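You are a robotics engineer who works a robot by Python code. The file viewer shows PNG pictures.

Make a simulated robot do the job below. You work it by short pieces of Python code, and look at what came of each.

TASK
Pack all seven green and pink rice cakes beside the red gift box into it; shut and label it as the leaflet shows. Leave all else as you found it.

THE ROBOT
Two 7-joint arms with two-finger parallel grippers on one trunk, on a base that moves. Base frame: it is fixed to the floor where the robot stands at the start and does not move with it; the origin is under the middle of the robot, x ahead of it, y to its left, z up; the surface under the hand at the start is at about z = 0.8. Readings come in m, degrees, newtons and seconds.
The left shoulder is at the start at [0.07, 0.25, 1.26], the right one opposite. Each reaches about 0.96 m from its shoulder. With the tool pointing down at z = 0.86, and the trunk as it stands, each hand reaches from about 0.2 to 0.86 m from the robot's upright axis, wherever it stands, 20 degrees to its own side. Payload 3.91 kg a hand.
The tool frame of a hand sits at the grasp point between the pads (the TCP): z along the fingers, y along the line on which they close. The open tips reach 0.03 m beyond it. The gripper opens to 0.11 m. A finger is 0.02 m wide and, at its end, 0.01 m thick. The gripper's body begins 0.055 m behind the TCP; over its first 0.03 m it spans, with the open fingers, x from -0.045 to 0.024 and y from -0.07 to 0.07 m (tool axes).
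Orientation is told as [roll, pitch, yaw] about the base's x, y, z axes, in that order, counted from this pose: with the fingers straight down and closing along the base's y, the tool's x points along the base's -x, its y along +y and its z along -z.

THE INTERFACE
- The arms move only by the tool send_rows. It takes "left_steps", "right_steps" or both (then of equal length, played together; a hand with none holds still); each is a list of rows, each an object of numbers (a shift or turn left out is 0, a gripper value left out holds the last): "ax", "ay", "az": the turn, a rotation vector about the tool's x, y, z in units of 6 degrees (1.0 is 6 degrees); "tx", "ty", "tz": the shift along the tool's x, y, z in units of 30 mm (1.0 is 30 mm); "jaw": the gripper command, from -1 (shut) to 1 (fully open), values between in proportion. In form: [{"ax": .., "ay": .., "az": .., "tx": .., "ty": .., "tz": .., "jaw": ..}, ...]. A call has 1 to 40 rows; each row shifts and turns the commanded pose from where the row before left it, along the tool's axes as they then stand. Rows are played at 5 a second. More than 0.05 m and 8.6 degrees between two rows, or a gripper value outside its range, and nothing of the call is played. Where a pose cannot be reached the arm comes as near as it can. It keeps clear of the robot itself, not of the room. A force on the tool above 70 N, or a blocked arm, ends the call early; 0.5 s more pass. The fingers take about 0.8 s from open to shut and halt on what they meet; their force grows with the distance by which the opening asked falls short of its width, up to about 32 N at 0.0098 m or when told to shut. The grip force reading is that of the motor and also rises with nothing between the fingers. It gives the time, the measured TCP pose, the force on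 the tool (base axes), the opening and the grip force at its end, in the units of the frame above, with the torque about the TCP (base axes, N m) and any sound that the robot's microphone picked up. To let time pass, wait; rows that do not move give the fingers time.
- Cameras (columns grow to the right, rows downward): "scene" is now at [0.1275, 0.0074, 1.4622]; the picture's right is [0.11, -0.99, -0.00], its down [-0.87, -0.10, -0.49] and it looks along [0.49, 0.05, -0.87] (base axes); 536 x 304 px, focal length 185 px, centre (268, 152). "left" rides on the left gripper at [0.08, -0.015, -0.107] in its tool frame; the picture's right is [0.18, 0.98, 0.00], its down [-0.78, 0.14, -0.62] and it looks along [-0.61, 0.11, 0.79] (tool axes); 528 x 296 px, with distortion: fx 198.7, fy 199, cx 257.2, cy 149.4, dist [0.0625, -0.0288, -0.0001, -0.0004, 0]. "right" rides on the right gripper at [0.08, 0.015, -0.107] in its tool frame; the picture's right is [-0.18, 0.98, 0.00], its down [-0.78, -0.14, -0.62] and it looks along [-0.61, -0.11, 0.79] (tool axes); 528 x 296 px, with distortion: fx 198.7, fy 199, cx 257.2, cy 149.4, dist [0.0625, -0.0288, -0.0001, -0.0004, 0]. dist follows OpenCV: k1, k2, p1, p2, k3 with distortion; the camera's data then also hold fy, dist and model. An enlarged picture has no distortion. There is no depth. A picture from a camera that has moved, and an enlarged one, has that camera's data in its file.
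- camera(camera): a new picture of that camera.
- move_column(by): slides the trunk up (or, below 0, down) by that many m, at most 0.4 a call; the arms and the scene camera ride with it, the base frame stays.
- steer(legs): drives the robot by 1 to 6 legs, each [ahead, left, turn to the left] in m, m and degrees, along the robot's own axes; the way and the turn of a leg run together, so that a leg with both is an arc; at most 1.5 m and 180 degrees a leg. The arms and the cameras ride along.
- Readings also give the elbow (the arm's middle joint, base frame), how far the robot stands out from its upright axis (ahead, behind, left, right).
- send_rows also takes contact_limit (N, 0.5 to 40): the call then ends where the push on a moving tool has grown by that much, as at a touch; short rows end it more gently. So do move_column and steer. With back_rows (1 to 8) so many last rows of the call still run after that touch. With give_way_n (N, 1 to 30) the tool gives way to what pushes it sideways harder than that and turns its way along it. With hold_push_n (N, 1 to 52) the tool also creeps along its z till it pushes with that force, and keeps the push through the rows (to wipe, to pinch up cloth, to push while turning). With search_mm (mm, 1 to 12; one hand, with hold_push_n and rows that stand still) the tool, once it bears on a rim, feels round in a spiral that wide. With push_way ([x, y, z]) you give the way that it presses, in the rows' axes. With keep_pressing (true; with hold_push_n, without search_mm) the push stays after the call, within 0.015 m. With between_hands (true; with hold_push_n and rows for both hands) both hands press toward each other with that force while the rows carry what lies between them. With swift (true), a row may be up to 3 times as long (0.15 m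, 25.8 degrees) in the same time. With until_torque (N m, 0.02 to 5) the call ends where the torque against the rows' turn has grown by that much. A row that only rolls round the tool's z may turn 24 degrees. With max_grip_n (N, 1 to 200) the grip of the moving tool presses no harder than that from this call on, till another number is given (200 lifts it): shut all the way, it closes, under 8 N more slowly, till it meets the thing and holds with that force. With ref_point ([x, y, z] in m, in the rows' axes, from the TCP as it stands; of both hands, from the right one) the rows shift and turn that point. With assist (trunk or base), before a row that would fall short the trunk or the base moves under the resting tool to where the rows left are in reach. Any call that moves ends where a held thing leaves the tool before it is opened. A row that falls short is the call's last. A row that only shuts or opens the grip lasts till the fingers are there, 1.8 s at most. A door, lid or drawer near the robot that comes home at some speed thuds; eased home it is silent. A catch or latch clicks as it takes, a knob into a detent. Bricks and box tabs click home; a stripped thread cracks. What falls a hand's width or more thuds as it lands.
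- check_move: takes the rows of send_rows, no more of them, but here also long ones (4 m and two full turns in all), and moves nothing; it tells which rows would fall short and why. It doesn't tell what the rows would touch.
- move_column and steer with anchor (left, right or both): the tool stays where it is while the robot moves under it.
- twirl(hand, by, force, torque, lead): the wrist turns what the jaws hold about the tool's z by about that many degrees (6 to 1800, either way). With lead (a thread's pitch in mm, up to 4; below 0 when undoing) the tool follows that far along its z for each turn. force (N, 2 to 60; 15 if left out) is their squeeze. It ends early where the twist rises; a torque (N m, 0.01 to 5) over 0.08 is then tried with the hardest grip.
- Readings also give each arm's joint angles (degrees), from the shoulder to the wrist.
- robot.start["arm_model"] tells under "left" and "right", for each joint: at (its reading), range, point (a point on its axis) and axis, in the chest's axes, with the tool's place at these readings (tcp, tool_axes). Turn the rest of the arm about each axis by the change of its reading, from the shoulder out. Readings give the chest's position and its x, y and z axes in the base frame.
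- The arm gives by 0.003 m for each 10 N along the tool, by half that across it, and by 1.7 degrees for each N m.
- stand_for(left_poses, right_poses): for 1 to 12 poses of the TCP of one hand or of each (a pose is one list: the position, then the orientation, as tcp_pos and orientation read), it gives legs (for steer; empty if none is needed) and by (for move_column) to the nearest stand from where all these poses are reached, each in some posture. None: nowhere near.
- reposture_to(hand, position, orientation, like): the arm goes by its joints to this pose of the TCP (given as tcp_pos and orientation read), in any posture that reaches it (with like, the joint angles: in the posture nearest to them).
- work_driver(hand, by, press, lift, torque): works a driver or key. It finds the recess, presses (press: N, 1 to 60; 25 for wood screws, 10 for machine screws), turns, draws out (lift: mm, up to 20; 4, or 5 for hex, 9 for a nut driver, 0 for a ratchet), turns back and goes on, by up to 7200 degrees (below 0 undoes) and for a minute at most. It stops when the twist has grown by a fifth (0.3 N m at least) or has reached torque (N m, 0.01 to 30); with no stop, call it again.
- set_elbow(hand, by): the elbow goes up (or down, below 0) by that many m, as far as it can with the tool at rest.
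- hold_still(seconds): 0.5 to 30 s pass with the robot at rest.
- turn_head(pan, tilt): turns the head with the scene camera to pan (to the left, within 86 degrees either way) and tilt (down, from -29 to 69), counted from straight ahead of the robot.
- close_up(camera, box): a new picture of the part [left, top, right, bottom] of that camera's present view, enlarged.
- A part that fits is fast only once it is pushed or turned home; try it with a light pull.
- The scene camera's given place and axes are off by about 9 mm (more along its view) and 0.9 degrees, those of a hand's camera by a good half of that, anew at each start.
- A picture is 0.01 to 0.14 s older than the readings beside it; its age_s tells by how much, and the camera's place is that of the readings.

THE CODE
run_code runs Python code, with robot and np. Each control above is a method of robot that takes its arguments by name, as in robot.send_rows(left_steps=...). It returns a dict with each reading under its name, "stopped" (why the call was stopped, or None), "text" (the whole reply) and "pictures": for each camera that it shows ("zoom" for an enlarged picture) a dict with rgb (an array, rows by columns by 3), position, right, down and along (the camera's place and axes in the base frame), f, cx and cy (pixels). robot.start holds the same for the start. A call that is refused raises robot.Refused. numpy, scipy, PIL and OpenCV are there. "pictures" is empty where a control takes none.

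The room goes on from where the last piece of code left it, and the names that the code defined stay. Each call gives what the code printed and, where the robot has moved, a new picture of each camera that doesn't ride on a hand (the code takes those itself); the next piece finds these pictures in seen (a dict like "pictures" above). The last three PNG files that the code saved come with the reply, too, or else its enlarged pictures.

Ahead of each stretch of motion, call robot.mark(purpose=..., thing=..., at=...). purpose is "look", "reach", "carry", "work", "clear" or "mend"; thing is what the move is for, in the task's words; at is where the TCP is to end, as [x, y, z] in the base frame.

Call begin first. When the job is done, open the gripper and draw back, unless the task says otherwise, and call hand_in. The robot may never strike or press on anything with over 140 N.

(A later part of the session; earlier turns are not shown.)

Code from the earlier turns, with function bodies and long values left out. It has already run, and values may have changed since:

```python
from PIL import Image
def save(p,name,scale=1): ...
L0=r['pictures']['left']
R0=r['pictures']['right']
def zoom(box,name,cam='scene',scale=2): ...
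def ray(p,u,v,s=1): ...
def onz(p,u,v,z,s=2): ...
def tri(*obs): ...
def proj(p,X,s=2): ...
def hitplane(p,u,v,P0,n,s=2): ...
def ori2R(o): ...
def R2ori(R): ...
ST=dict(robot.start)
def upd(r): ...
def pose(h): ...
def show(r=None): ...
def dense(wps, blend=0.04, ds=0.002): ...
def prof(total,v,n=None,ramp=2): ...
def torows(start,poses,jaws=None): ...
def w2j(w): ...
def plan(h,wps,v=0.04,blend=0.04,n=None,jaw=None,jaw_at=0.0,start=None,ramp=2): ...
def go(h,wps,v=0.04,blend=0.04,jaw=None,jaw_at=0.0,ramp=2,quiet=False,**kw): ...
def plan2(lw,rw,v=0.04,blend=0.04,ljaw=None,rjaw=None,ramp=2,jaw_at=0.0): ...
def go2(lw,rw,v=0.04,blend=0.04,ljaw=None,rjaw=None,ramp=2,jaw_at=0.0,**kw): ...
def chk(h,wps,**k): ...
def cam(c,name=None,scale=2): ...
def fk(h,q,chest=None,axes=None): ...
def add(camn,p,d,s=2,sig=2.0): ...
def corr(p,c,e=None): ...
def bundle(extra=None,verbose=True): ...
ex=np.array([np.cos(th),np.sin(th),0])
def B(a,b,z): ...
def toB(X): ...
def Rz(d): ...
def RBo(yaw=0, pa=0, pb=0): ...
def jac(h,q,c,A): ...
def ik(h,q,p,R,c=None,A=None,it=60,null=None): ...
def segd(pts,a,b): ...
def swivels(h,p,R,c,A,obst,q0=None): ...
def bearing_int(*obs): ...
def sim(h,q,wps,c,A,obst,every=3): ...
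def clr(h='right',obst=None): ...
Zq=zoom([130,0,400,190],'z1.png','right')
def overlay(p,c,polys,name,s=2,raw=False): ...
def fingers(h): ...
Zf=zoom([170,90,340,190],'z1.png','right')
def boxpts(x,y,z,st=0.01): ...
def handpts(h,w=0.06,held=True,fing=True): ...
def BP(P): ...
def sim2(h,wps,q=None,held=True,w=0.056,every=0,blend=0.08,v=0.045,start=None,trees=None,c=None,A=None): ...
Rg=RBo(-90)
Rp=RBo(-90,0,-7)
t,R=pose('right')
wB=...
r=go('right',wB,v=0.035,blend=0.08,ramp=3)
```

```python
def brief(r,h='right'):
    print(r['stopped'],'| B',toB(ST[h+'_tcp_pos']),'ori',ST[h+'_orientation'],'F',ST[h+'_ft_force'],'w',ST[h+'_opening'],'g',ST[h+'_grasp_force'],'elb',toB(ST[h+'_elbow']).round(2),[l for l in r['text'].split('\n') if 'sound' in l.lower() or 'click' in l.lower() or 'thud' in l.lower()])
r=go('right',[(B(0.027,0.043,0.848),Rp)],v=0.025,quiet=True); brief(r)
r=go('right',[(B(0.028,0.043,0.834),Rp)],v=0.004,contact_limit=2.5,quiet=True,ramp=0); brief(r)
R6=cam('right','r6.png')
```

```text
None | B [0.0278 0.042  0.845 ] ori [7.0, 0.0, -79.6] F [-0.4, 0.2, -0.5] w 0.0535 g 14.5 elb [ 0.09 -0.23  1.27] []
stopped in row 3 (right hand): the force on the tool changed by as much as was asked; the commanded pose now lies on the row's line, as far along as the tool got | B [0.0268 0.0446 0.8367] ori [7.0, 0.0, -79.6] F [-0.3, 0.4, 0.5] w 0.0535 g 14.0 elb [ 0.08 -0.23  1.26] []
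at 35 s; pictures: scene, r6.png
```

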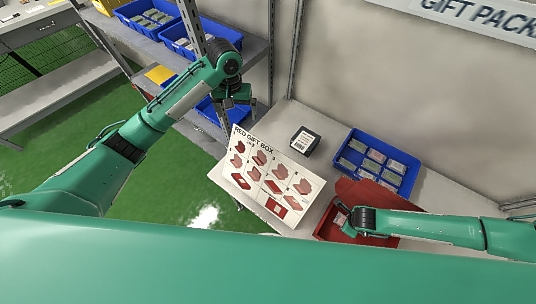

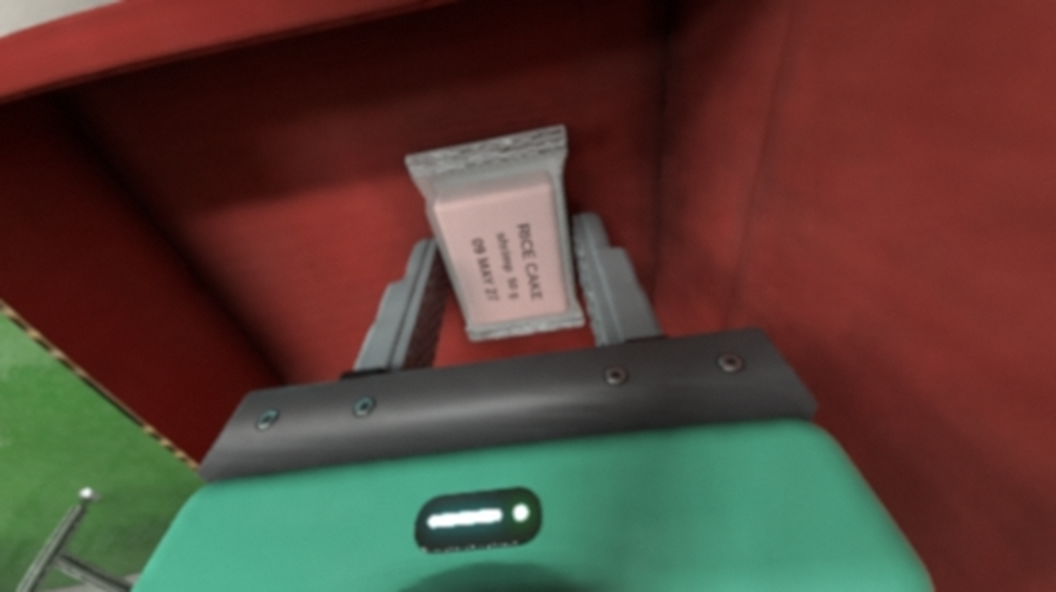

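```python
def release(w=0.066):
    robot.mark(purpose='clear',thing='rice cake in the red gift box',at=np.round(pose('right')[0],3).tolist())
    return upd(robot.send_rows(right_steps=[dict(jaw=w2j(w))]))
def back_wps(a,b,Rt,zh=0.862):
    t,R=pose('right'); tb=toB(t); up=toB(t-R[:,2]*0.07)
    ap=toB(B(a,b,zh)-Rt[:,2]*0.09)
    return [(B(*up),R),(B(-0.005,0.14,1.16),Rg),(B(0.19,0.14+0.3*(b-0.14),1.16),Rg),(B(*ap),Rt),(B(a,b,zh),Rt)]
Rt=RBo(-90+2.3)
w=back_wps(0.359,0.055,Rt); sim2('right',w,held=False,w=0.066)
r=release(); brief(r)
robot.mark(purpose='reach',thing='green rice cake',at=B(0.359,0.055,0.836).round(3).tolist())
r=go('right',w,v=0.045,blend=0.08,quiet=True); brief(r); clr()
Zq6=zoom([130,20,400,172],'z1.png','right'); Zk=zoom([280,150,480,262],'z2.png')
```

```text
23 rows, len 0.85 travel 141 err 0.000 qmin [  37.   46. -103.   57. -156.   53.  -47.] qmax [  67.   67.  -84.  142. -100.   87.   24.]
   {'lid': (0.01, [0.03, 0.04, 0.85]), 'leaf': (0.041, [0.01, 0.08, 1.0]), 'walls': (0.019, [0.03, 0.04, 0.85]), 'bin': (0.06, [0.36, 0.06, 0.86]), 'arm': (0.02, [0.03, 0.04, 0.85])}
None | B [0.027  0.0442 0.8372] ori [7.2, 0.3, -79.6] F [1.4, -0.1, 1.4] w 0.0663 g 0.0 elb [ 0.08 -0.23  1.27] []
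None | B [0.36   0.0533 0.8616] ori [-0.1, 0.0, -77.1] F [-0.5, 0.0, -0.2] w 0.0664 g 0.0 elb [ 0.13 -0.15  1.27] []
B tcp [0.36   0.0533 0.8616] elbow [ 0.1333 -0.1462  1.2713] clearance 0.099 chest [0.1258, 0.0517, 1.4606]
at 41 s; pictures: scene, z1.png, z2.png
```

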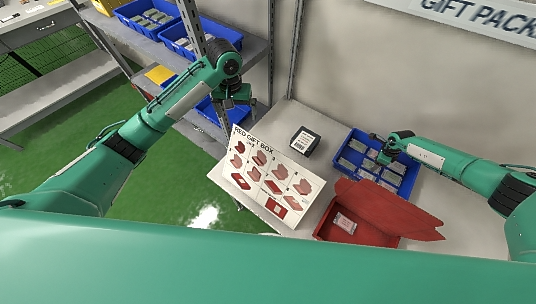

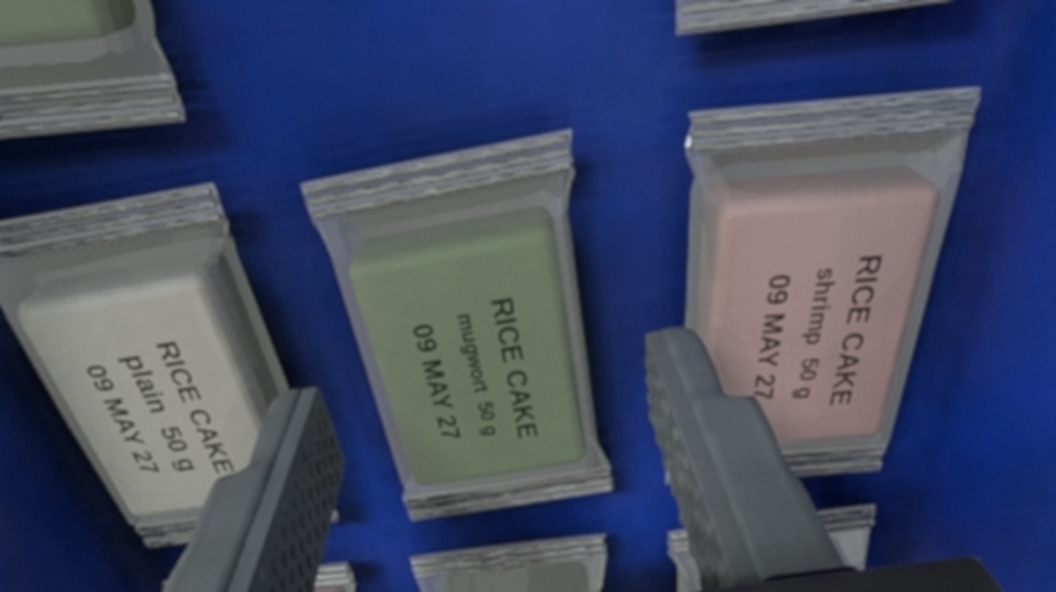

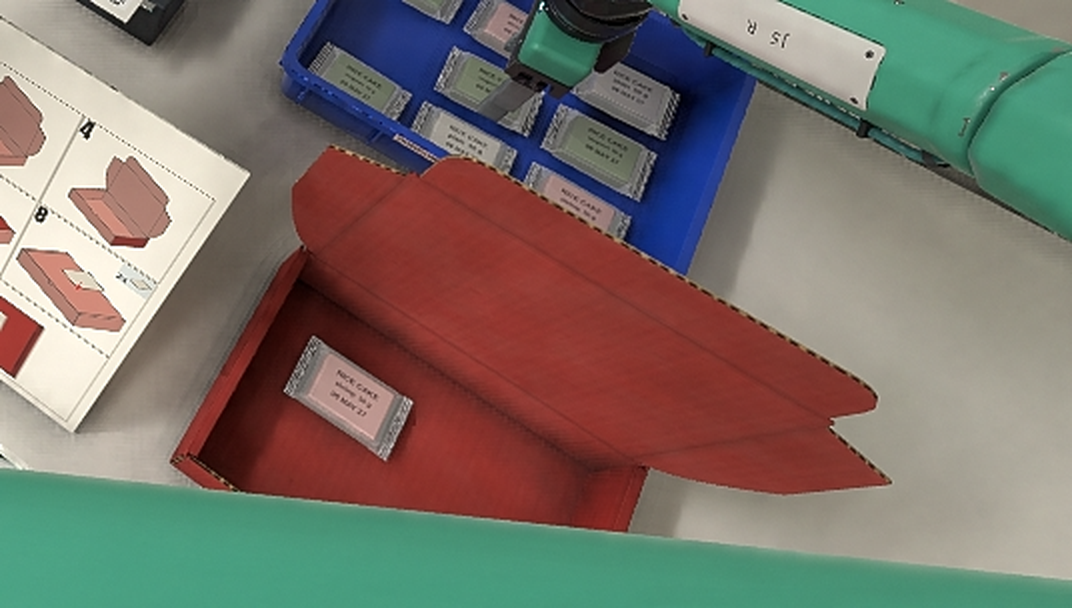

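```python
def cake(p,c,pts,z=0.814):
    X=np.array([toB(onz(corr(p,c),u,v,z)) for u,v in pts])  # near-left, far-left, far-right, near-right
    d=(X[0]+X[1]-X[2]-X[3])/2; print('centre',X.mean(0),'yaw %.1f'%np.degrees(np.arctan2(-d[0],d[1])),'size %.4f %.4f'%(np.linalg.norm(d),np.linalg.norm(X[1]+X[2]-X[0]-X[3])/2)); return X.mean(0),np.degrees(np.arctan2(-d[0],d[1]))
cc,yw=cake(Zq6,'right',[(300,185),(571,128),(612,490),(411,521)])
print('FM',[toB(onz(corr(Zq6,'right'),u,v,0.814)) for u,v in[(688,112),(981,86),(882,470)]])
print('placed'); cake(Zk,'scene',[(284,391),(315,335),(413,399),(387,461)])
def grip(a,b,Rt,z=0.836):
    r=go('right',[(B(a,b,z),Rt)],v=0.012,contact_limit=4,quiet=True); brief(r)
    if r['stopped']: return False
    r=upd(robot.send_rows(right_steps=[dict(jaw=-1),{}],max_grip_n=16)); brief(r)
    return 0.05<ST['right_opening']<0.057
def carry_wps(a,b,z,Rp):
    t,R=pose('right'); tb=toB(t); up=toB(t-R[:,2]*0.12)
    return [(B(*up),R),(B(0.19,0.15+0.3*(tb[1]-0.15),1.165),Rg),(B(-0.005,0.14,1.165),Rg),(B(*toB(B(a,b,z)-Rp[:,2]*0.14)),Rp),(B(a,b,z),Rp)]
def carry(a,b,z,Rp,name):
    robot.mark(purpose='carry',thing=name+' rice cake into the red gift box',at=B(a,b,z-0.01).round(3).tolist())
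    r=go('right',carry_wps(a,b,z,Rp),v=0.038,blend=0.08,ramp=3,quiet=True); brief(r)
    if r['stopped']: return False
    r=go('right',[(B(a,b,z-0.015),Rp)],v=0.004,contact_limit=2.5,quiet=True,ramp=0); brief(r); return True
ok=grip(cc[0],cc[1],RBo(-90+yw)); print(ok)
sim2('right',carry_wps(0.027,-0.05,0.837,Rp))
```

```text
centre [0.3611 0.0557 0.814 ] yaw 2.6 size 0.0873 0.0535
FM [array([0.4079, 0.1006, 0.814 ]), array([0.4613, 0.0977, 0.814 ]), array([0.4574, 0.0104, 0.814 ])]
placed
centre [0.03   0.0479 0.814 ] yaw 0.5 size 0.0865 0.0549
None | B [0.3605 0.0554 0.8356] ori [-0.1, -0.1, -77.1] F [-0.7, 0.1, -0.4] w 0.0664 g 0.1 elb [ 0.13 -0.13  1.26] []
None | B [0.36   0.0566 0.8367] ori [-0.1, -0.3, -77.2] F [0.1, -0.2, 0.6] w 0.0533 g 15.3 elb [ 0.13 -0.13  1.26] []
True
25 rows, len 0.94 travel 158 err 0.007 qmin [  36.   44. -110.   55. -163.   45.  -48.] qmax [  67.   79.  -82.  144. -101.   88.   26.]
   {'lid': (0.008, [0.03, -0.05, 0.84]), 'leaf': (0.065, [0.01, 0.12, 1.14]), 'walls': (0.022, [0.03, -0.05, 0.84]), 'bin': (0.052, [0.36, 0.06, 0.85]), 'arm': (0.025, [0.03, -0.05, 0.84])}
at 44 s; pictures: scene
```

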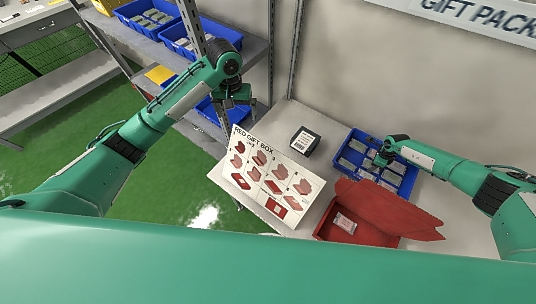

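```python
def carry_wps(a,b,z,Rp):
    t,R=pose('right'); tb=toB(t); up=toB(t-R[:,2]*0.12)
    return [(B(*up),R),(B(0.19,0.15+0.3*(tb[1]-0.15),1.165),Rg),(B(0.005,0.15,1.165),Rg),(B(0.008,0.09+0.3*(b-0.09),1.02),Rg),(B(*toB(B(a,b,z)-Rp[:,2]*0.08)),Rp),(B(a,b,z),Rp)]
Rp=RBo(-90,0,-5)
sim2('right',carry_wps(0.027,-0.05,0.837,Rp)); chk('right',carry_wps(0.027,-0.05,0.837,Rp),v=0.038,blend=0.08,ramp=3)
```

```text
24 rows, len 0.93 travel 149 err 0.000 qmin [  32.   45. -104.   55. -159.   45.  -48.] qmax [  67.   74.  -82.  142. -101.   88.   22.]
   {'lid': (0.006, [0.03, -0.05, 0.84]), 'leaf': (0.05, [0.01, 0.12, 1.13]), 'walls': (0.022, [0.03, -0.05, 0.84]), 'bin': (0.052, [0.36, 0.06, 0.85]), 'arm': (0.023, [0.03, -0.05, 0.84])}
29 every row is in reach
at 44 s; pictures: scene
```

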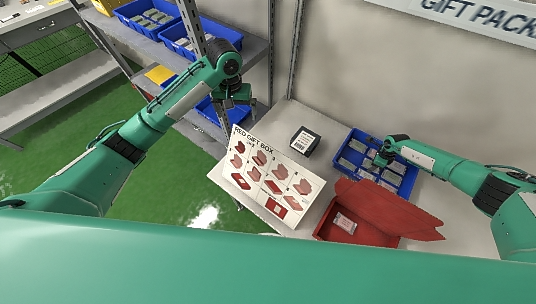

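```python
cMR,yMR=cake(Zk,'scene',[(541,148),(567,103),(658,151),(641,202)]); cake(Zk,'scene',[(436,90),(454,46),(546,90),(531,137)])
def back_wps(a,b,Rt,zh=0.862):
    t,R=pose('right'); tb=toB(t); up=toB(t-R[:,2]*0.08)
    ap=toB(B(a,b,zh)-Rt[:,2]*0.10)
    return [(B(*up),R),(B(0.008,0.09+0.3*(tb[1]-0.09),1.02),Rg),(B(0.005,0.15,1.16),Rg),(B(0.19,0.14+0.3*(b-0.14),1.16),Rg),(B(*ap),Rt),(B(a,b,zh),Rt)]
def nextcake(a,b,Rt,name,zh=0.862,w=0.066):
    r=release(w); brief(r)
    robot.mark(purpose='reach',thing=name+' rice cake',at=B(a,b,0.836).round(3).tolist())
    r=go('right',back_wps(a,b,Rt,zh),v=0.045,blend=0.08,quiet=True); brief(r); clr()
if carry(0.027,-0.05,0.847,Rp,'green'):
    nextcake(cMR[0],cMR[1],RBo(-90+yMR),'green')
Zq7=zoom([130,20,400,172],'z1.png','right'); Zk=zoom([280,150,480,262],'z2.png')
```

```text
centre [ 0.3594 -0.0462  0.814 ] yaw 1.2 size 0.0856 0.0579
centre [0.3589 0.0562 0.814 ] yaw 4.0 size 0.0880 0.0548
None | B [ 0.0259 -0.0507  0.8445] ori [4.9, 0.0, -79.8] F [0.3, 0.0, -0.6] w 0.0533 g 15.4 elb [ 0.06 -0.29  1.32] []
stopped in row 4 (right hand): the force on the tool changed by as much as was asked; the commanded pose now lies on the row's line, as far along as the tool got | B [ 0.0275 -0.0494  0.8365] ori [4.8, 0.0, -79.8] F [-0.3, 0.8, -0.1] w 0.0533 g 15.2 elb [ 0.06 -0.28  1.31] []
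None | B [ 0.028  -0.0493  0.8361] ori [5.1, 0.2, -79.4] F [-1.0, 1.3, 1.9] w 0.0664 g 0.0 elb [ 0.07 -0.29  1.31] []
None | B [ 0.3586 -0.0438  0.8635] ori [0.1, -0.2, -78.3] F [1.1, 0.4, 0.3] w 0.0665 g 0.1 elb [ 0.12 -0.2   1.29] []
B tcp [ 0.3586 -0.0438  0.8635] elbow [ 0.119  -0.2015  1.2947] clearance 0.102 chest [0.1253, 0.0513, 1.4629]
at 59 s; pictures: scene, z1.png, z2.png
```

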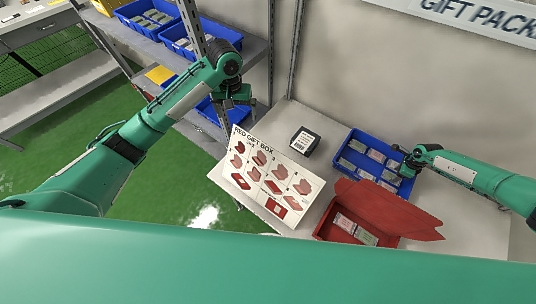

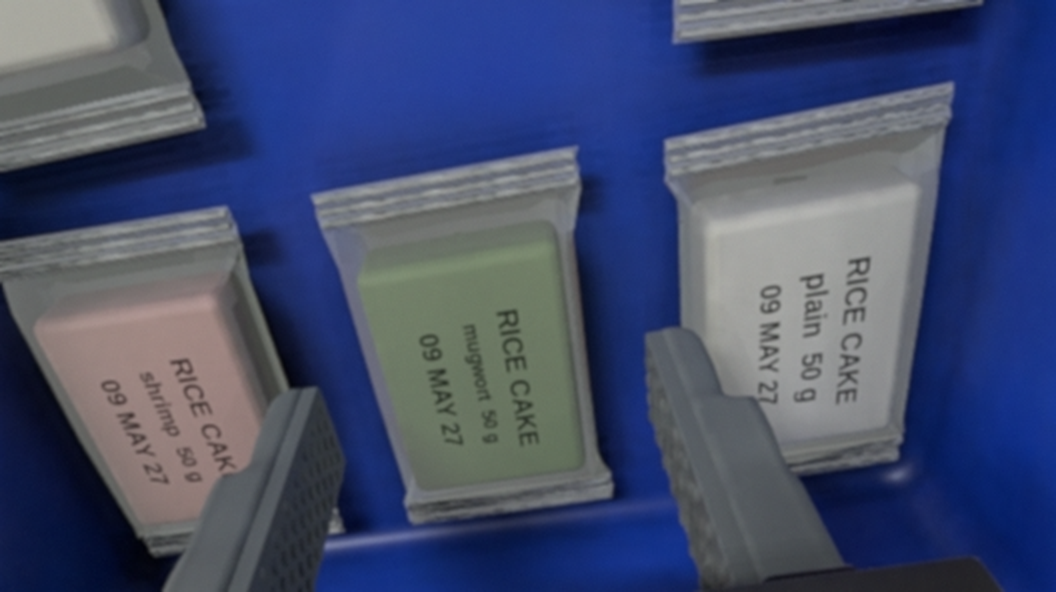

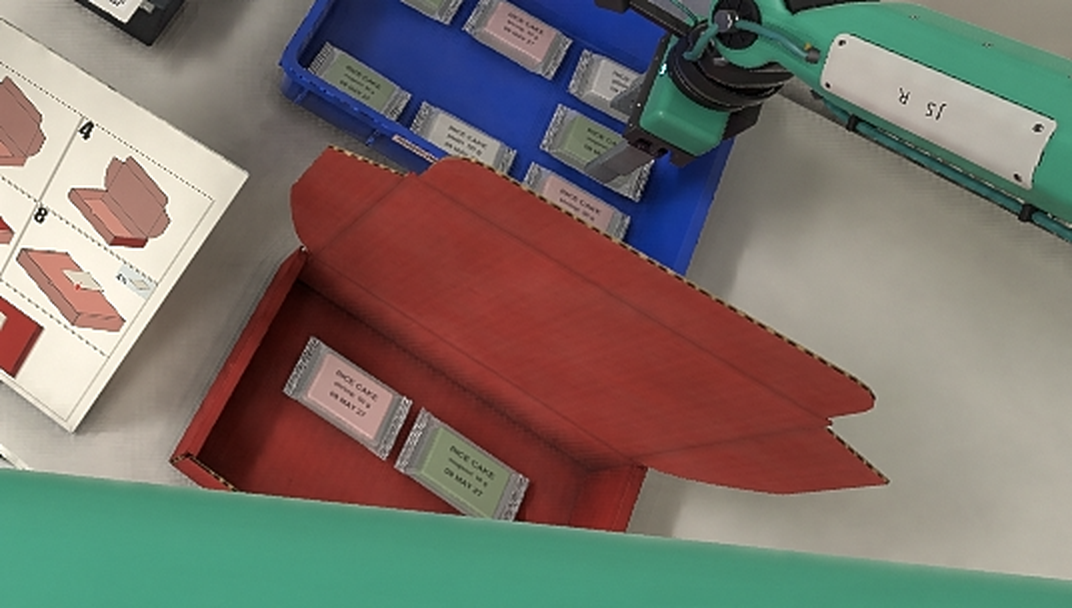

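```python
cc,yw=cake(Zq7,'right',[(311,195),(577,146),(613,498),(409,524)])
print('NR',[toB(onz(corr(Zq7,'right'),u,v,0.814)) for u,v in[(229,205),(343,531),(153,557)]])
print('floor corner',toB(onz(corr(Zq7,'right'),895,475,0.806)))
ok=grip(cc[0],cc[1],RBo(-90+yw)); print(ok)
sim2('right',carry_wps(-0.040,-0.05,0.835,Rg)); chk('right',carry_wps(-0.040,-0.05,0.835,Rg),v=0.038,blend=0.08,ramp=3)
```

```text
centre [ 0.3608 -0.047   0.814 ] yaw 0.5 size 0.0878 0.0544
NR [array([ 0.3165, -0.0029,  0.814 ]), array([ 0.3156, -0.0904,  0.814 ]), array([ 0.2611, -0.091 ,  0.814 ])]
floor corner [ 0.4653 -0.1018  0.806 ]
None | B [ 0.3619 -0.05    0.8364] ori [-0.2, -0.1, -79.4] F [-1.2, 0.0, 0.2] w 0.0665 g 0.2 elb [ 0.12 -0.19  1.28] []
None | B [ 0.3621 -0.0505  0.8368] ori [0.0, 0.1, -79.3] F [-0.4, -0.3, -0.2] w 0.0536 g 15.5 elb [ 0.12 -0.18  1.28] []
True
25 rows, len 0.97 travel 152 err 0.000 qmin [  27.   53. -105.   56. -161.   46.  -56.] qmax [ 65.  73. -81. 142. -95.  88.  24.]
   {'lid': (0.023, [0.01, 0.07, 1.05]), 'leaf': (0.051, [0.01, 0.12, 1.12]), 'walls': (0.003, [-0.04, -0.05, 0.85]), 'bin': (0.013, [0.36, -0.05, 0.88]), 'arm': (0.059, [-0.04, -0.05, 0.84])}
31 every row is in reach
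at 62 s; pictures: scene
```

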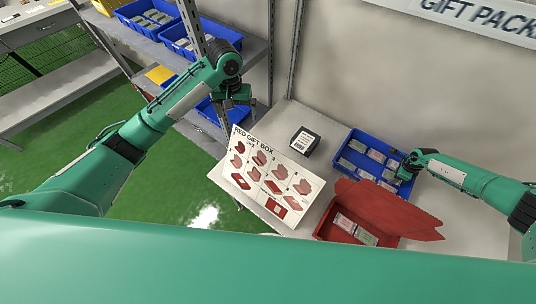

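```python
def toolcam(p,h):
    q=corr(p,h); Mn=np.array([p['right'],p['down'],p['along']]).T; s=1 if h=='right' else -1
    a=np.array([-0.61,-0.11*s,0.79]);rg=np.array([-0.18*s,0.98,0.0])
    L=R0 if h=='right' else L0; t0=np.array(robot.start[h+'_tcp_pos']); Rr=ori2R(robot.start[h+'_orientation'])
    M0=Rr.T@np.array([L['right'],L['down'],L['along']]).T; p0=Rr.T@(np.array(L['position'])-t0)
    Rt=Mn@M0.T; t=np.array(p['position'])-Rt@p0
    return q,t,Rt
q_,t_,R_=toolcam(Zf,'right')
for u,v in[(746,99),(822,88),(850,130),(875,192),(920,197),(948,255),(985,325),(1050,450),(930,468),(170,292),(122,315),(88,385),(15,560)]:
    print((u,v),R_.T@(hitplane(q_,u,v,t_+R_@[0.01,0,0],R_[:,0])-t_))
```

```text
(746, 99) [0.01   0.0325 0.0304]
(822, 88) [0.01   0.0423 0.0299]
(850, 130) [0.01   0.0434 0.0178]
(875, 192) [0.01   0.0431 0.003 ]
(920, 197) [0.01   0.0474 0.0006]
(948, 255) [ 0.01    0.0473 -0.011 ]
(985, 325) [ 0.01    0.0474 -0.0231]
(1050, 450) [ 0.01    0.0476 -0.0406]
(930, 468) [ 0.01    0.0376 -0.0408]
(170, 292) [ 0.01   -0.0413  0.0056]
(122, 315) [ 0.01   -0.0465  0.0021]
(88, 385) [ 0.01   -0.0468 -0.011 ]
(15, 560) [ 0.01   -0.0461 -0.0369]
at 62 s; pictures: none, as the robot has not moved
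```

```python
cNL,yNL=cake(Zq,'right',[(254,158),(388,141),(427,341),(317,352)])
Rn=RBo(-90+yNL,0,5)
if carry(-0.040,-0.05,0.845,Rg,'green'):
    r=release(0.062); brief(r)
    robot.mark(purpose='reach',thing='green rice cake',at=B(cNL[0],cNL[1],0.836).round(3).tolist())
    w=back_wps(cNL[0]+0.011,cNL[1],Rn,0.872); sim2('right',w,held=False,w=0.066)
    r=go('right',w,v=0.045,blend=0.08,quiet=True,jaw=0.068,jaw_at=0.3); brief(r); clr()
Zq8=zoom([100,20,370,172],'z1.png','right'); Zk=zoom([280,150,480,262],'z2.png')
```

```text
centre [0.2873 0.1566 0.814 ] yaw -3.8 size 0.0894 0.0556
None | B [-0.0422 -0.049   0.8443] ori [-0.2, 0.0, -79.8] F [-0.6, 0.0, -0.5] w 0.0536 g 15.3 elb [ 0.05 -0.29  1.3 ] []
stopped in row 4 (right hand): the force on the tool changed by as much as was asked; the commanded pose now lies on the row's line, as far along as the tool got | B [-0.038  -0.0484  0.8331] ori [-0.2, 0.1, -79.8] F [0.5, 0.8, 0.3] w 0.0536 g 15.5 elb [ 0.05 -0.29  1.29] []
None | B [-0.0385 -0.0484  0.8333] ori [-0.2, 0.0, -79.4] F [-0.2, -0.1, -0.6] w 0.0624 g 0.1 elb [ 0.05 -0.29  1.29] []
23 rows, len 0.86 travel 132 err 0.000 qmin [  28.   40. -105.   64. -159.   47.  -29.] qmax [  66.   73.  -82.  141. -104.   88.   23.]
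   {'lid': (0.023, [0.01, 0.07, 1.04]), 'leaf': (0.08, [-0.0, 0.04, 1.01]), 'walls': (0.002, [-0.04, -0.05, 0.85]), 'bin': (0.007, [0.3, 0.16, 0.87]), 'arm': (0.06, [-0.04, -0.05, 0.85])}
None | B [0.2991 0.1576 0.8743] ori [-4.7, -0.2, -83.8] F [-0.2, -0.2, 0.2] w 0.0681 g 0.0 elb [ 0.14 -0.11  1.26] []
B tcp [0.2991 0.1576 0.8743] elbow [ 0.1429 -0.1115  1.262 ] clearance 0.087 chest [0.1252, 0.0514, 1.4601]
at 76 s; pictures: scene, z1.png, z2.png
```

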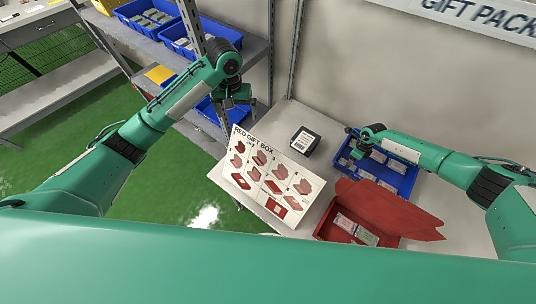

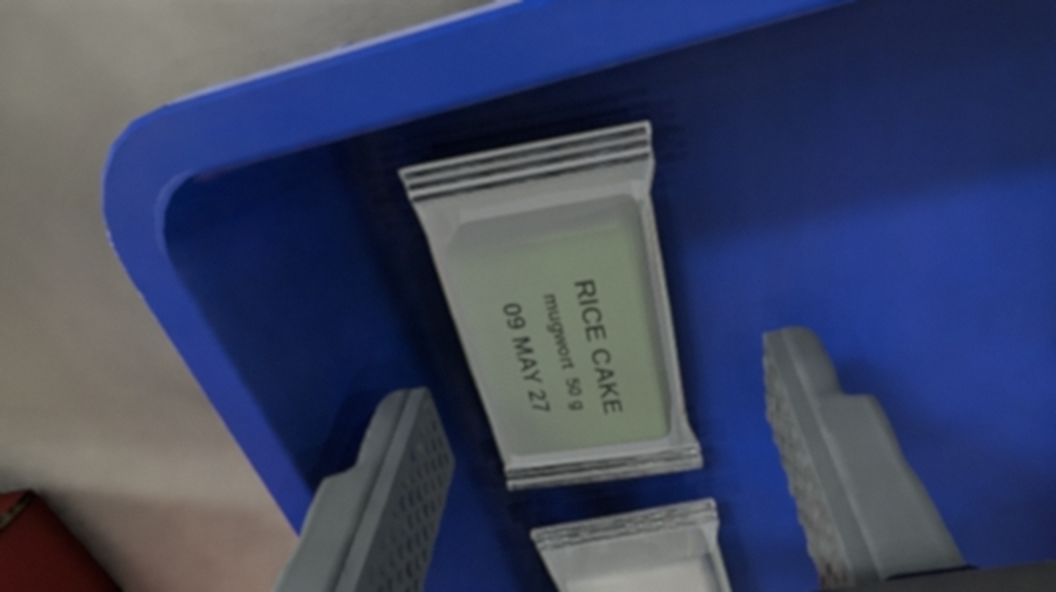

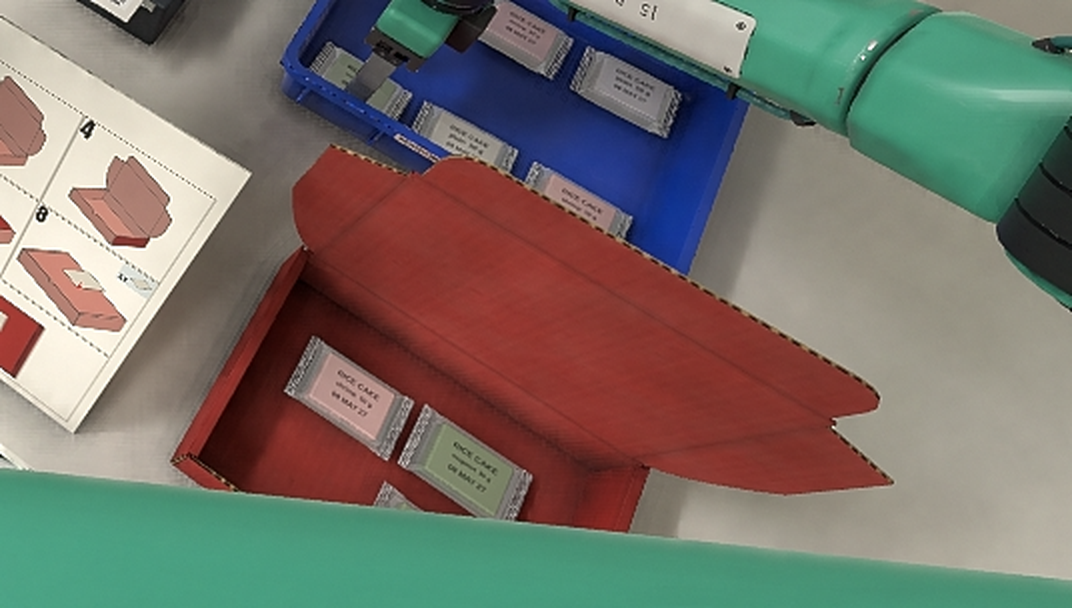

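```python
cc,yw=cake(Zq8,'right',[(398,170),(650,121),(703,468),(509,492)])
cq=corr(Zq8,'right')
print('rim inner',[toB(onz(cq,u,v,0.873)) for u,v in[(168,262),(290,488)]],'outer',[toB(onz(cq,u,v,0.873)) for u,v in[(130,275),(295,530)]])
cq0=corr(Zq,'right'); print('rim in Zq inner',[toB(onz(cq0,u,v,0.873)) for u,v in[(143,200),(268,440)]],'outer',[toB(onz(cq0,u,v,0.873)) for u,v in[(130,225),(255,460)]],'far inner',[toB(onz(cq0,u,v,0.873)) for u,v in[(858,80),(812,430)]])
im=Zq8['rgb'][:,:,2].astype(float); Image.fromarray(np.clip((im-15)*3.0,0,255).astype('uint8')).resize((1056,592),Image.BICUBIC).save('z1.png')
overlay(Zq8,'right',[[B(a,0.21,0.803),B(a,0.05,0.803)] for a in(0.245,0.25,0.255)],'z2.png')
```

```text
centre [0.2874 0.1577 0.814 ] yaw -3.3 size 0.0883 0.0548
rim inner [array([0.2449, 0.2108, 0.873 ]), array([0.2416, 0.1661, 0.873 ])] outer [array([0.2375, 0.2103, 0.873 ]), array([0.2372, 0.1562, 0.873 ])]
rim in Zq inner [array([0.2431, 0.2059, 0.873 ]), array([0.245 , 0.1045, 0.873 ])] outer [array([0.2345, 0.1991, 0.873 ]), array([0.235 , 0.0952, 0.873 ])] far inner [array([0.4756, 0.2005, 0.873 ]), array([0.4777, 0.0679, 0.873 ])]
at 76 s; pictures: z1.png, z2.png
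```

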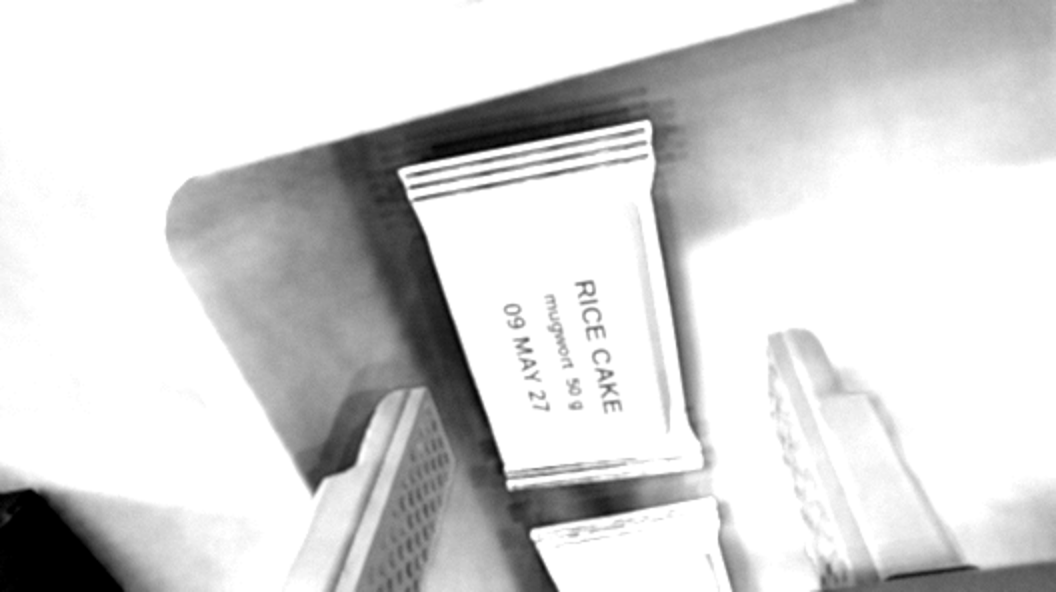

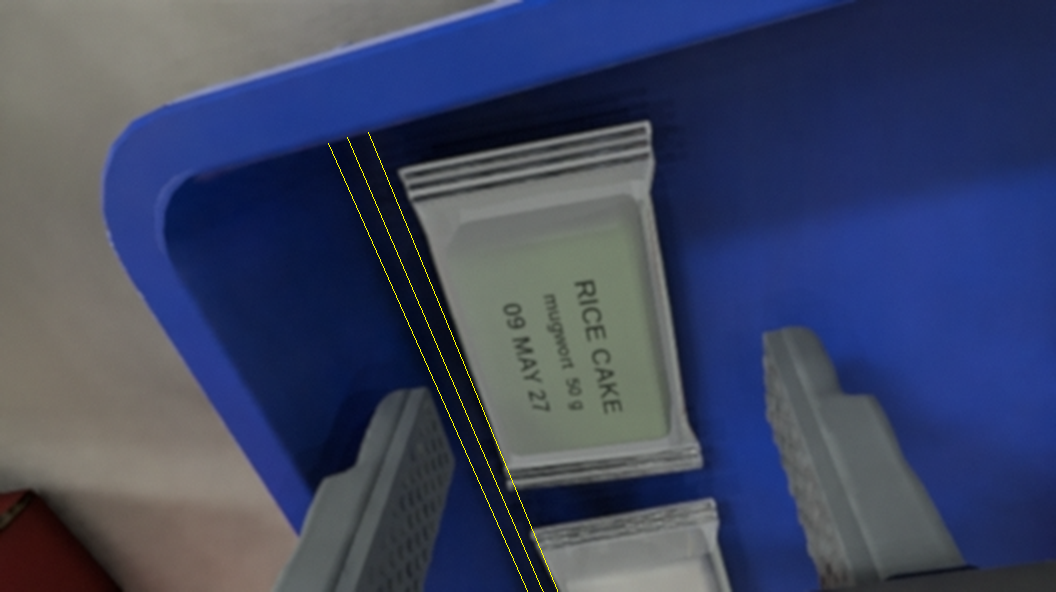

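```python
def tcp_for_tip(tip,R,side,w):
    # side=-1: finger toward the robot (-a), +1: far finger
    y=R[:,1]*np.sign(R[:,1]@ex); return tip-R[:,2]*0.03-y*side*w/2
def wallgrip(cc,yw,side,gap=0.0012):
    w=ST['right_opening']; edge=cc[0]+side*(0.027+gap)
    R1=RBo(-90+yw*0.6,0,-5*side); R2=RBo(-90+yw*0.6)
    p0=tcp_for_tip(B(edge,cc[1],0.829),R1,side,w); p1=tcp_for_tip(B(edge,cc[1],0.816),R1,side,w); p2=tcp_for_tip(B(edge-side*0.008,cc[1],0.806),R2,side,w)
    r=go('right',[(p0,R1),(p1,R1),(p2,R2)],v=0.008,blend=0.004,contact_limit=4,quiet=True,ramp=1); brief(r)
    if r['stopped']: return False
    r=upd(robot.send_rows(right_steps=[dict(jaw=-1),{}],max_grip_n=16)); brief(r)
    return 0.05<ST['right_opening']<0.057
ok=wallgrip(cc,yw,-1); print(ok)
Zq9=zoom([170,50,340,190],'z1.png','right')
```

```text
None | B [0.3014 0.1542 0.8356] ori [0.1, -0.3, -81.5] F [0.2, 0.3, 0.4] w 0.0681 g 0.0 elb [ 0.13 -0.1   1.25] []
None | B [0.3015 0.1526 0.836 ] ori [-0.1, 0.1, -81.5] F [0.4, 0.6, -0.1] w 0.0532 g 14.7 elb [ 0.13 -0.1   1.25] []
True
at 80 s; pictures: scene, z1.png
```

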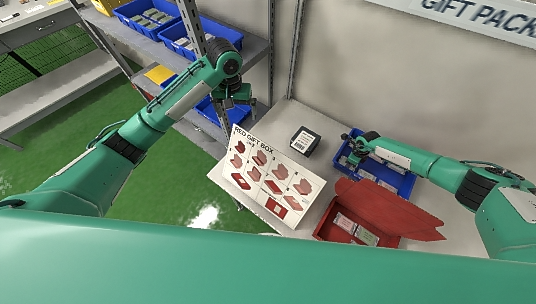

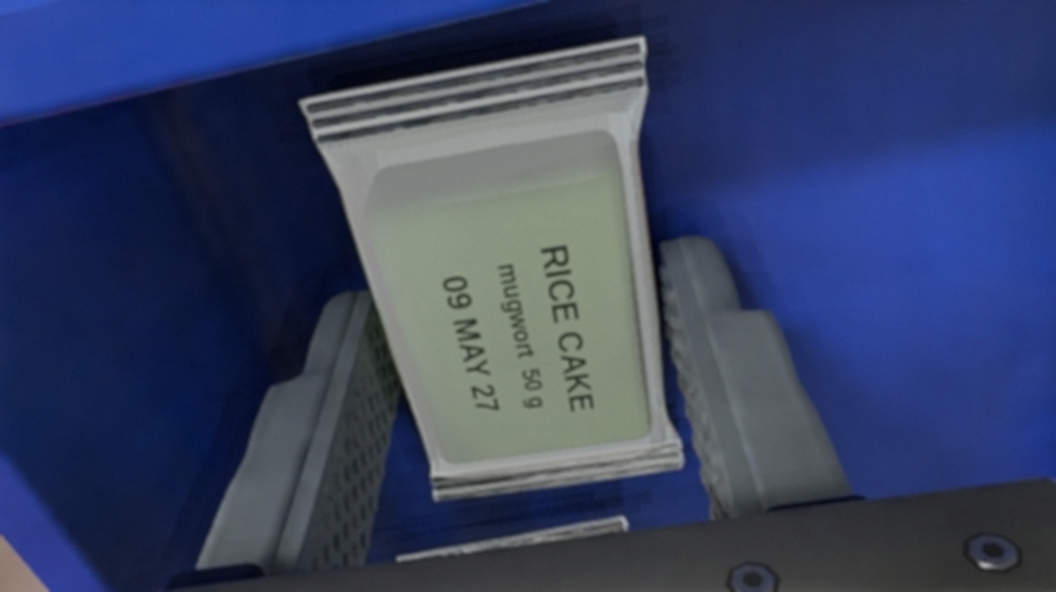

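```python
Rf=RBo(-90.5,0,-5)
q=sim2('right',carry_wps(-0.040,0.042,0.835,Rg))
if carry(-0.041,0.042,0.845,Rg,'green'):
    r=release(0.062); brief(r)
    robot.mark(purpose='reach',thing='green rice cake',at=B(0.42,0.157,0.836).round(3).tolist())
    w=back_wps(0.4305-0.011,0.157,Rf,0.872); sim2('right',w,held=False,w=0.066); rr=chk('right',w,v=0.045,blend=0.08)
    if 'every row is in reach' in rr['text']:
        r=go('right',w,v=0.045,blend=0.08,quiet=True,jaw=0.066,jaw_at=0.3); brief(r); clr()
Zq10=zoom([150,20,420,172],'z1.png','right'); Zk=zoom([280,150,480,262],'z2.png')
```

```text
23 rows, len 0.85 travel 130 err 0.000 qmin [  31.   40. -103.   64. -155.   56.  -28.] qmax [  66.   65.  -81.  141. -106.   89.   24.]
   {'lid': (0.024, [0.0, 0.08, 1.03]), 'leaf': (0.044, [0.01, 0.12, 1.11]), 'walls': (0.004, [-0.04, 0.04, 0.84]), 'bin': (0.014, [0.3, 0.15, 0.85]), 'arm': (0.04, [-0.04, 0.04, 0.84])}
None | B [-0.0416  0.0411  0.8437] ori [0.1, -0.3, -79.5] F [0.4, -0.4, 0.2] w 0.0532 g 14.3 elb [ 0.07 -0.23  1.25] []
stopped in row 4 (right hand): the force on the tool changed by as much as was asked; the commanded pose now lies on the row's line, as far along as the tool got | B [-0.0418  0.042   0.8358] ori [0.0, -0.3, -79.5] F [-0.8, 0.1, 0.1] w 0.0532 g 14.7 elb [ 0.07 -0.23  1.25] []
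None | B [-0.0422  0.0422  0.836 ] ori [0.0, -0.4, -79.5] F [0.5, -0.7, -0.7] w 0.0622 g 0.1 elb [ 0.07 -0.23  1.25] []
23 rows, len 0.89 travel 154 err 0.000 qmin [  31.   30. -102.   37. -155.   55.  -48.] qmax [  66.   65.  -81.  141. -105.   88.   24.]
   {'lid': (0.023, [0.0, 0.09, 1.04]), 'leaf': (0.047, [-0.0, 0.07, 1.0]), 'walls': (0.003, [-0.04, 0.04, 0.85]), 'bin': (0.004, [0.42, 0.16, 0.87]), 'arm': (0.046, [-0.04, 0.04, 0.85])}
23 every row is in reach
None | B [0.4211 0.1553 0.8728] ori [4.9, 0.5, -80.1] F [0.7, 0.1, 0.0] w 0.0665 g 0.0 elb [ 0.15 -0.04  1.25] []
B tcp [0.4211 0.1553 0.8728] elbow [ 0.1467 -0.0398  1.2529] clearance 0.096 chest [0.1264, 0.0522, 1.4611]
at 93 s; pictures: scene, z1.png, z2.png
```

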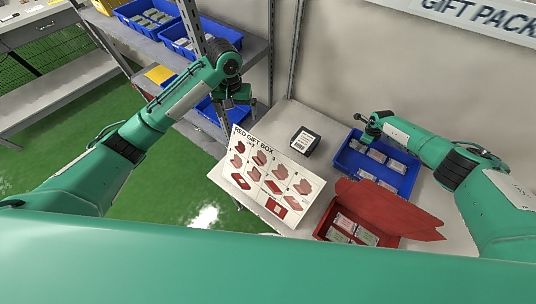

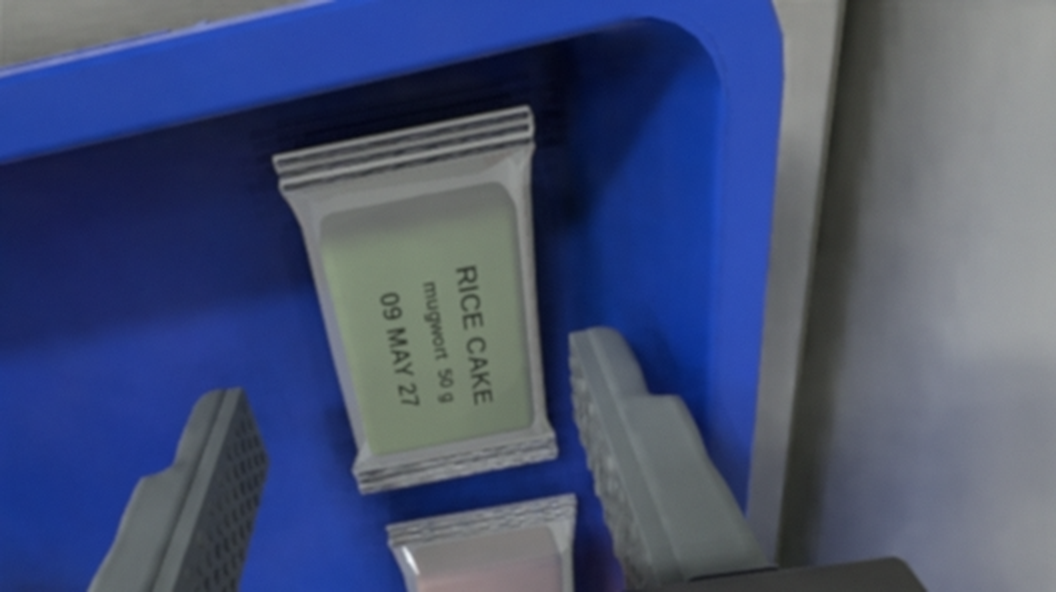

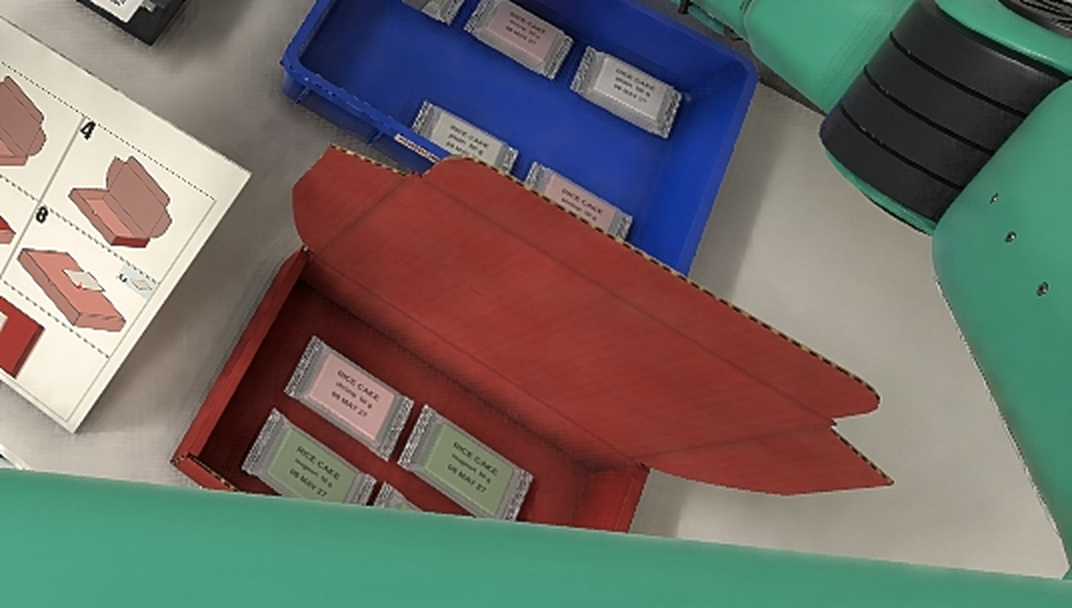

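```python
cc,yw=cake(Zq10,'right',[(272,158),(531,104),(557,458),(361,495)])
cq=corr(Zq10,'right'); print('far rim inner',[toB(onz(cq,u,v,0.873)) for u,v in[(720,130),(708,380)]],'wall foot',toB(onz(cq,578,200,0.804)))
print('in box'); cBL,_=cake(Zk,'scene',[(285,391),(315,335),(414,400),(389,461)]); print(toB(onz(corr(Zk,'scene'),398,464,0.814)),toB(onz(corr(Zk,'scene'),426,404,0.814)),toB(onz(corr(Zk,'scene'),533,473,0.814)))
rr=chk('right',[(B(0.417,0.157,0.836),Rg)],v=0.012)
if 'every row is in reach' in rr['text']:
    ok=wallgrip(cc,yw,1); print(ok)
Zq9=zoom([170,50,340,190],'z1.png','right')
```

```text
centre [0.4328 0.1574 0.814 ] yaw -1.4 size 0.0885 0.0544
far rim inner [array([0.4766, 0.2049, 0.873 ]), array([0.4762, 0.1644, 0.873 ])] wall foot [0.4716 0.1766 0.804 ]
in box
centre [0.0302 0.0479 0.814 ] yaw 0.5 size 0.0872 0.0541
[ 0.0059 -0.0034  0.814 ] [ 0.0603 -0.0035  0.814 ] [ 0.0616 -0.0899  0.814 ]
6 every row is in reach
stopped in row 9 (right hand): the force on the tool changed by as much as was asked; the commanded pose now lies on the row's line, as far along as the tool got | B [0.4197 0.1605 0.8347] ori [0.9, -0.3, -80.6] F [-0.7, -0.7, 0.4] w 0.0665 g 0.2 elb [0.11 0.09 1.24] []
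False
at 95 s; pictures: scene, z1.png
```

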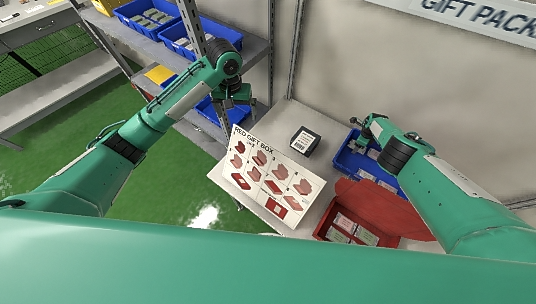

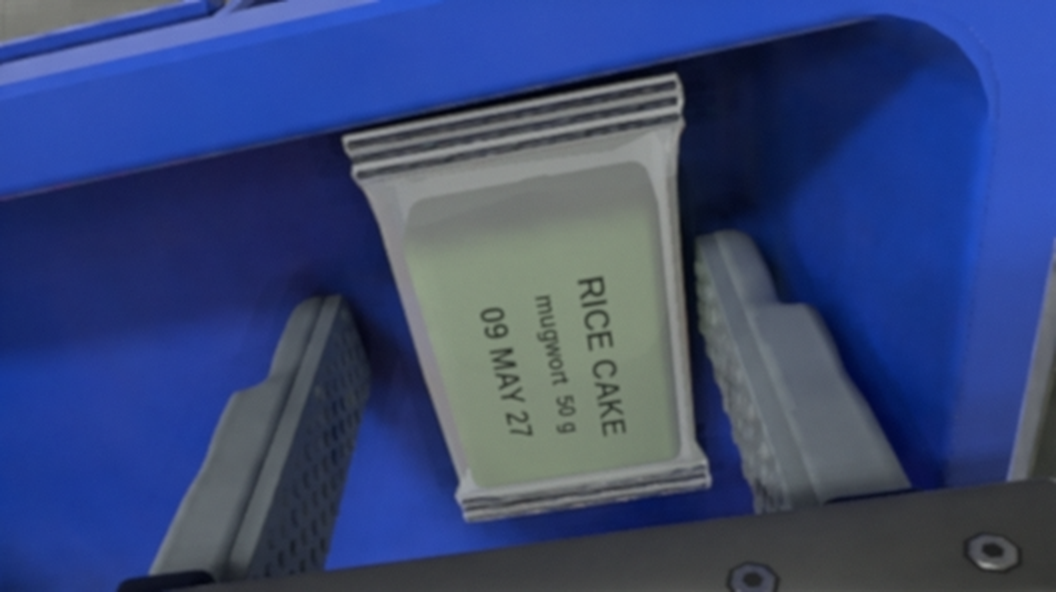

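```python
r=upd(robot.send_rows(right_steps=[dict(jaw=-1,tz=-0.03),{},{},{}],max_grip_n=16)); show(r); clr()
Zq9=zoom([170,50,340,190],'z1.png','right')
sim2('right',carry_wps(0.028,0.050,0.857,Rp),every=2); chk('right',carry_wps(0.028,0.050,0.857,Rp),v=0.038,blend=0.08,ramp=3)
```

```text
stopped: None
left [0.4341, 0.5351, 1.1845] [0.0, 0.0, 41.3] F [0.3, 0.4, 0.0] open 0.11 g 0.1 elb [0.0983, 0.597, 1.2286] q [47.6, 28.4, -46.4, 106.0, 56.7, -115.4, 55.3]
right [0.9128, 0.1991, 0.8347] [0.7, -0.2, -80.6] F [-1.0, 0.9, 0.6] open 0.0532 g 15.1 elb [0.6382, 0.0482, 1.2366] q [54.6, 16.0, -84.1, 8.7, -91.2, 55.0, -66.8]
  | right joints allow a turn about the tool's z of: [240.0, -100.0]
  | robot x, y, heading: [0.1207, 0.0466, 41.2]
B tcp [0.4209 0.1613 0.8347] elbow [0.1235 0.0624 1.2366] clearance 0.070 chest [0.1259, 0.0531, 1.4592]
    [0.42 0.16 0.85] [ 55.  21. -86.  19. -93.  56. -60.] e0.000 elb [0.14 0.03 1.24]
    [0.42 0.16 0.92] [ 60.  34. -89.  45. -97.  61. -45.] e0.000 elb [ 0.17 -0.05  1.29]
    [0.38 0.16 0.99] [  65.   44.  -91.   67. -101.   66.  -33.] e0.000 elb [ 0.17 -0.11  1.33]
    [0.32 0.16 1.05] [  68.   52.  -91.   87. -103.   71.  -21.] e0.000 elb [ 0.17 -0.16  1.36]
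    [0.25 0.16 1.11] [  71.   58.  -90.  103. -104.   77.  -12.] e0.000 elb [ 0.16 -0.19  1.39]
    [0.19 0.15 1.15] [  74.   61.  -90.  117. -103.   81.   -2.] e0.000 elb [ 0.15 -0.21  1.4 ]
    [0.1  0.15 1.16] [  73.   62.  -90.  130. -106.   84.   10.] e0.000 elb [ 0.15 -0.21  1.4 ]
    [0.03 0.14 1.15] [  70.   60.  -93.  140. -112.   85.   22.] e0.000 elb [ 0.15 -0.2   1.38]
    [0.01 0.12 1.1 ] [  63.   62.  -98.  141. -124.   80.   24.] e0.000 elb [ 0.14 -0.22  1.36]
    [0.01 0.08 1.02] [  55.   65. -104.  134. -135.   71.   20.] e0.000 elb [ 0.12 -0.25  1.35]
    [0.02 0.05 0.94] [  48.   63. -108.  125. -148.   63.   23.] e0.000 elb [ 0.11 -0.25  1.32]
    [0.03 0.05 0.87] [  43.   58. -109.  114. -152.   56.   24.] e0.000 elb [ 0.1  -0.23  1.29]
    [0.03 0.05 0.86] [  42.   57. -109.  111. -153.   55.   24.] e0.000 elb [ 0.1  -0.22  1.28]
24 rows, len 0.90 travel 184 err 0.000 qmin [  42.   21. -109.   19. -153.   55.  -60.] qmax [ 74.  65. -86. 141. -93.  85.  24.]
   {'lid': (0.005, [0.03, 0.05, 0.86]), 'leaf': (0.045, [0.01, 0.07, 0.98]), 'walls': (0.021, [0.03, 0.05, 0.86]), 'bin': (0.004, [0.42, 0.16, 0.85]), 'arm': (0.012, [0.03, 0.05, 0.86])}
28 every row is in reach
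at 100 s; pictures: scene, z1.png
```

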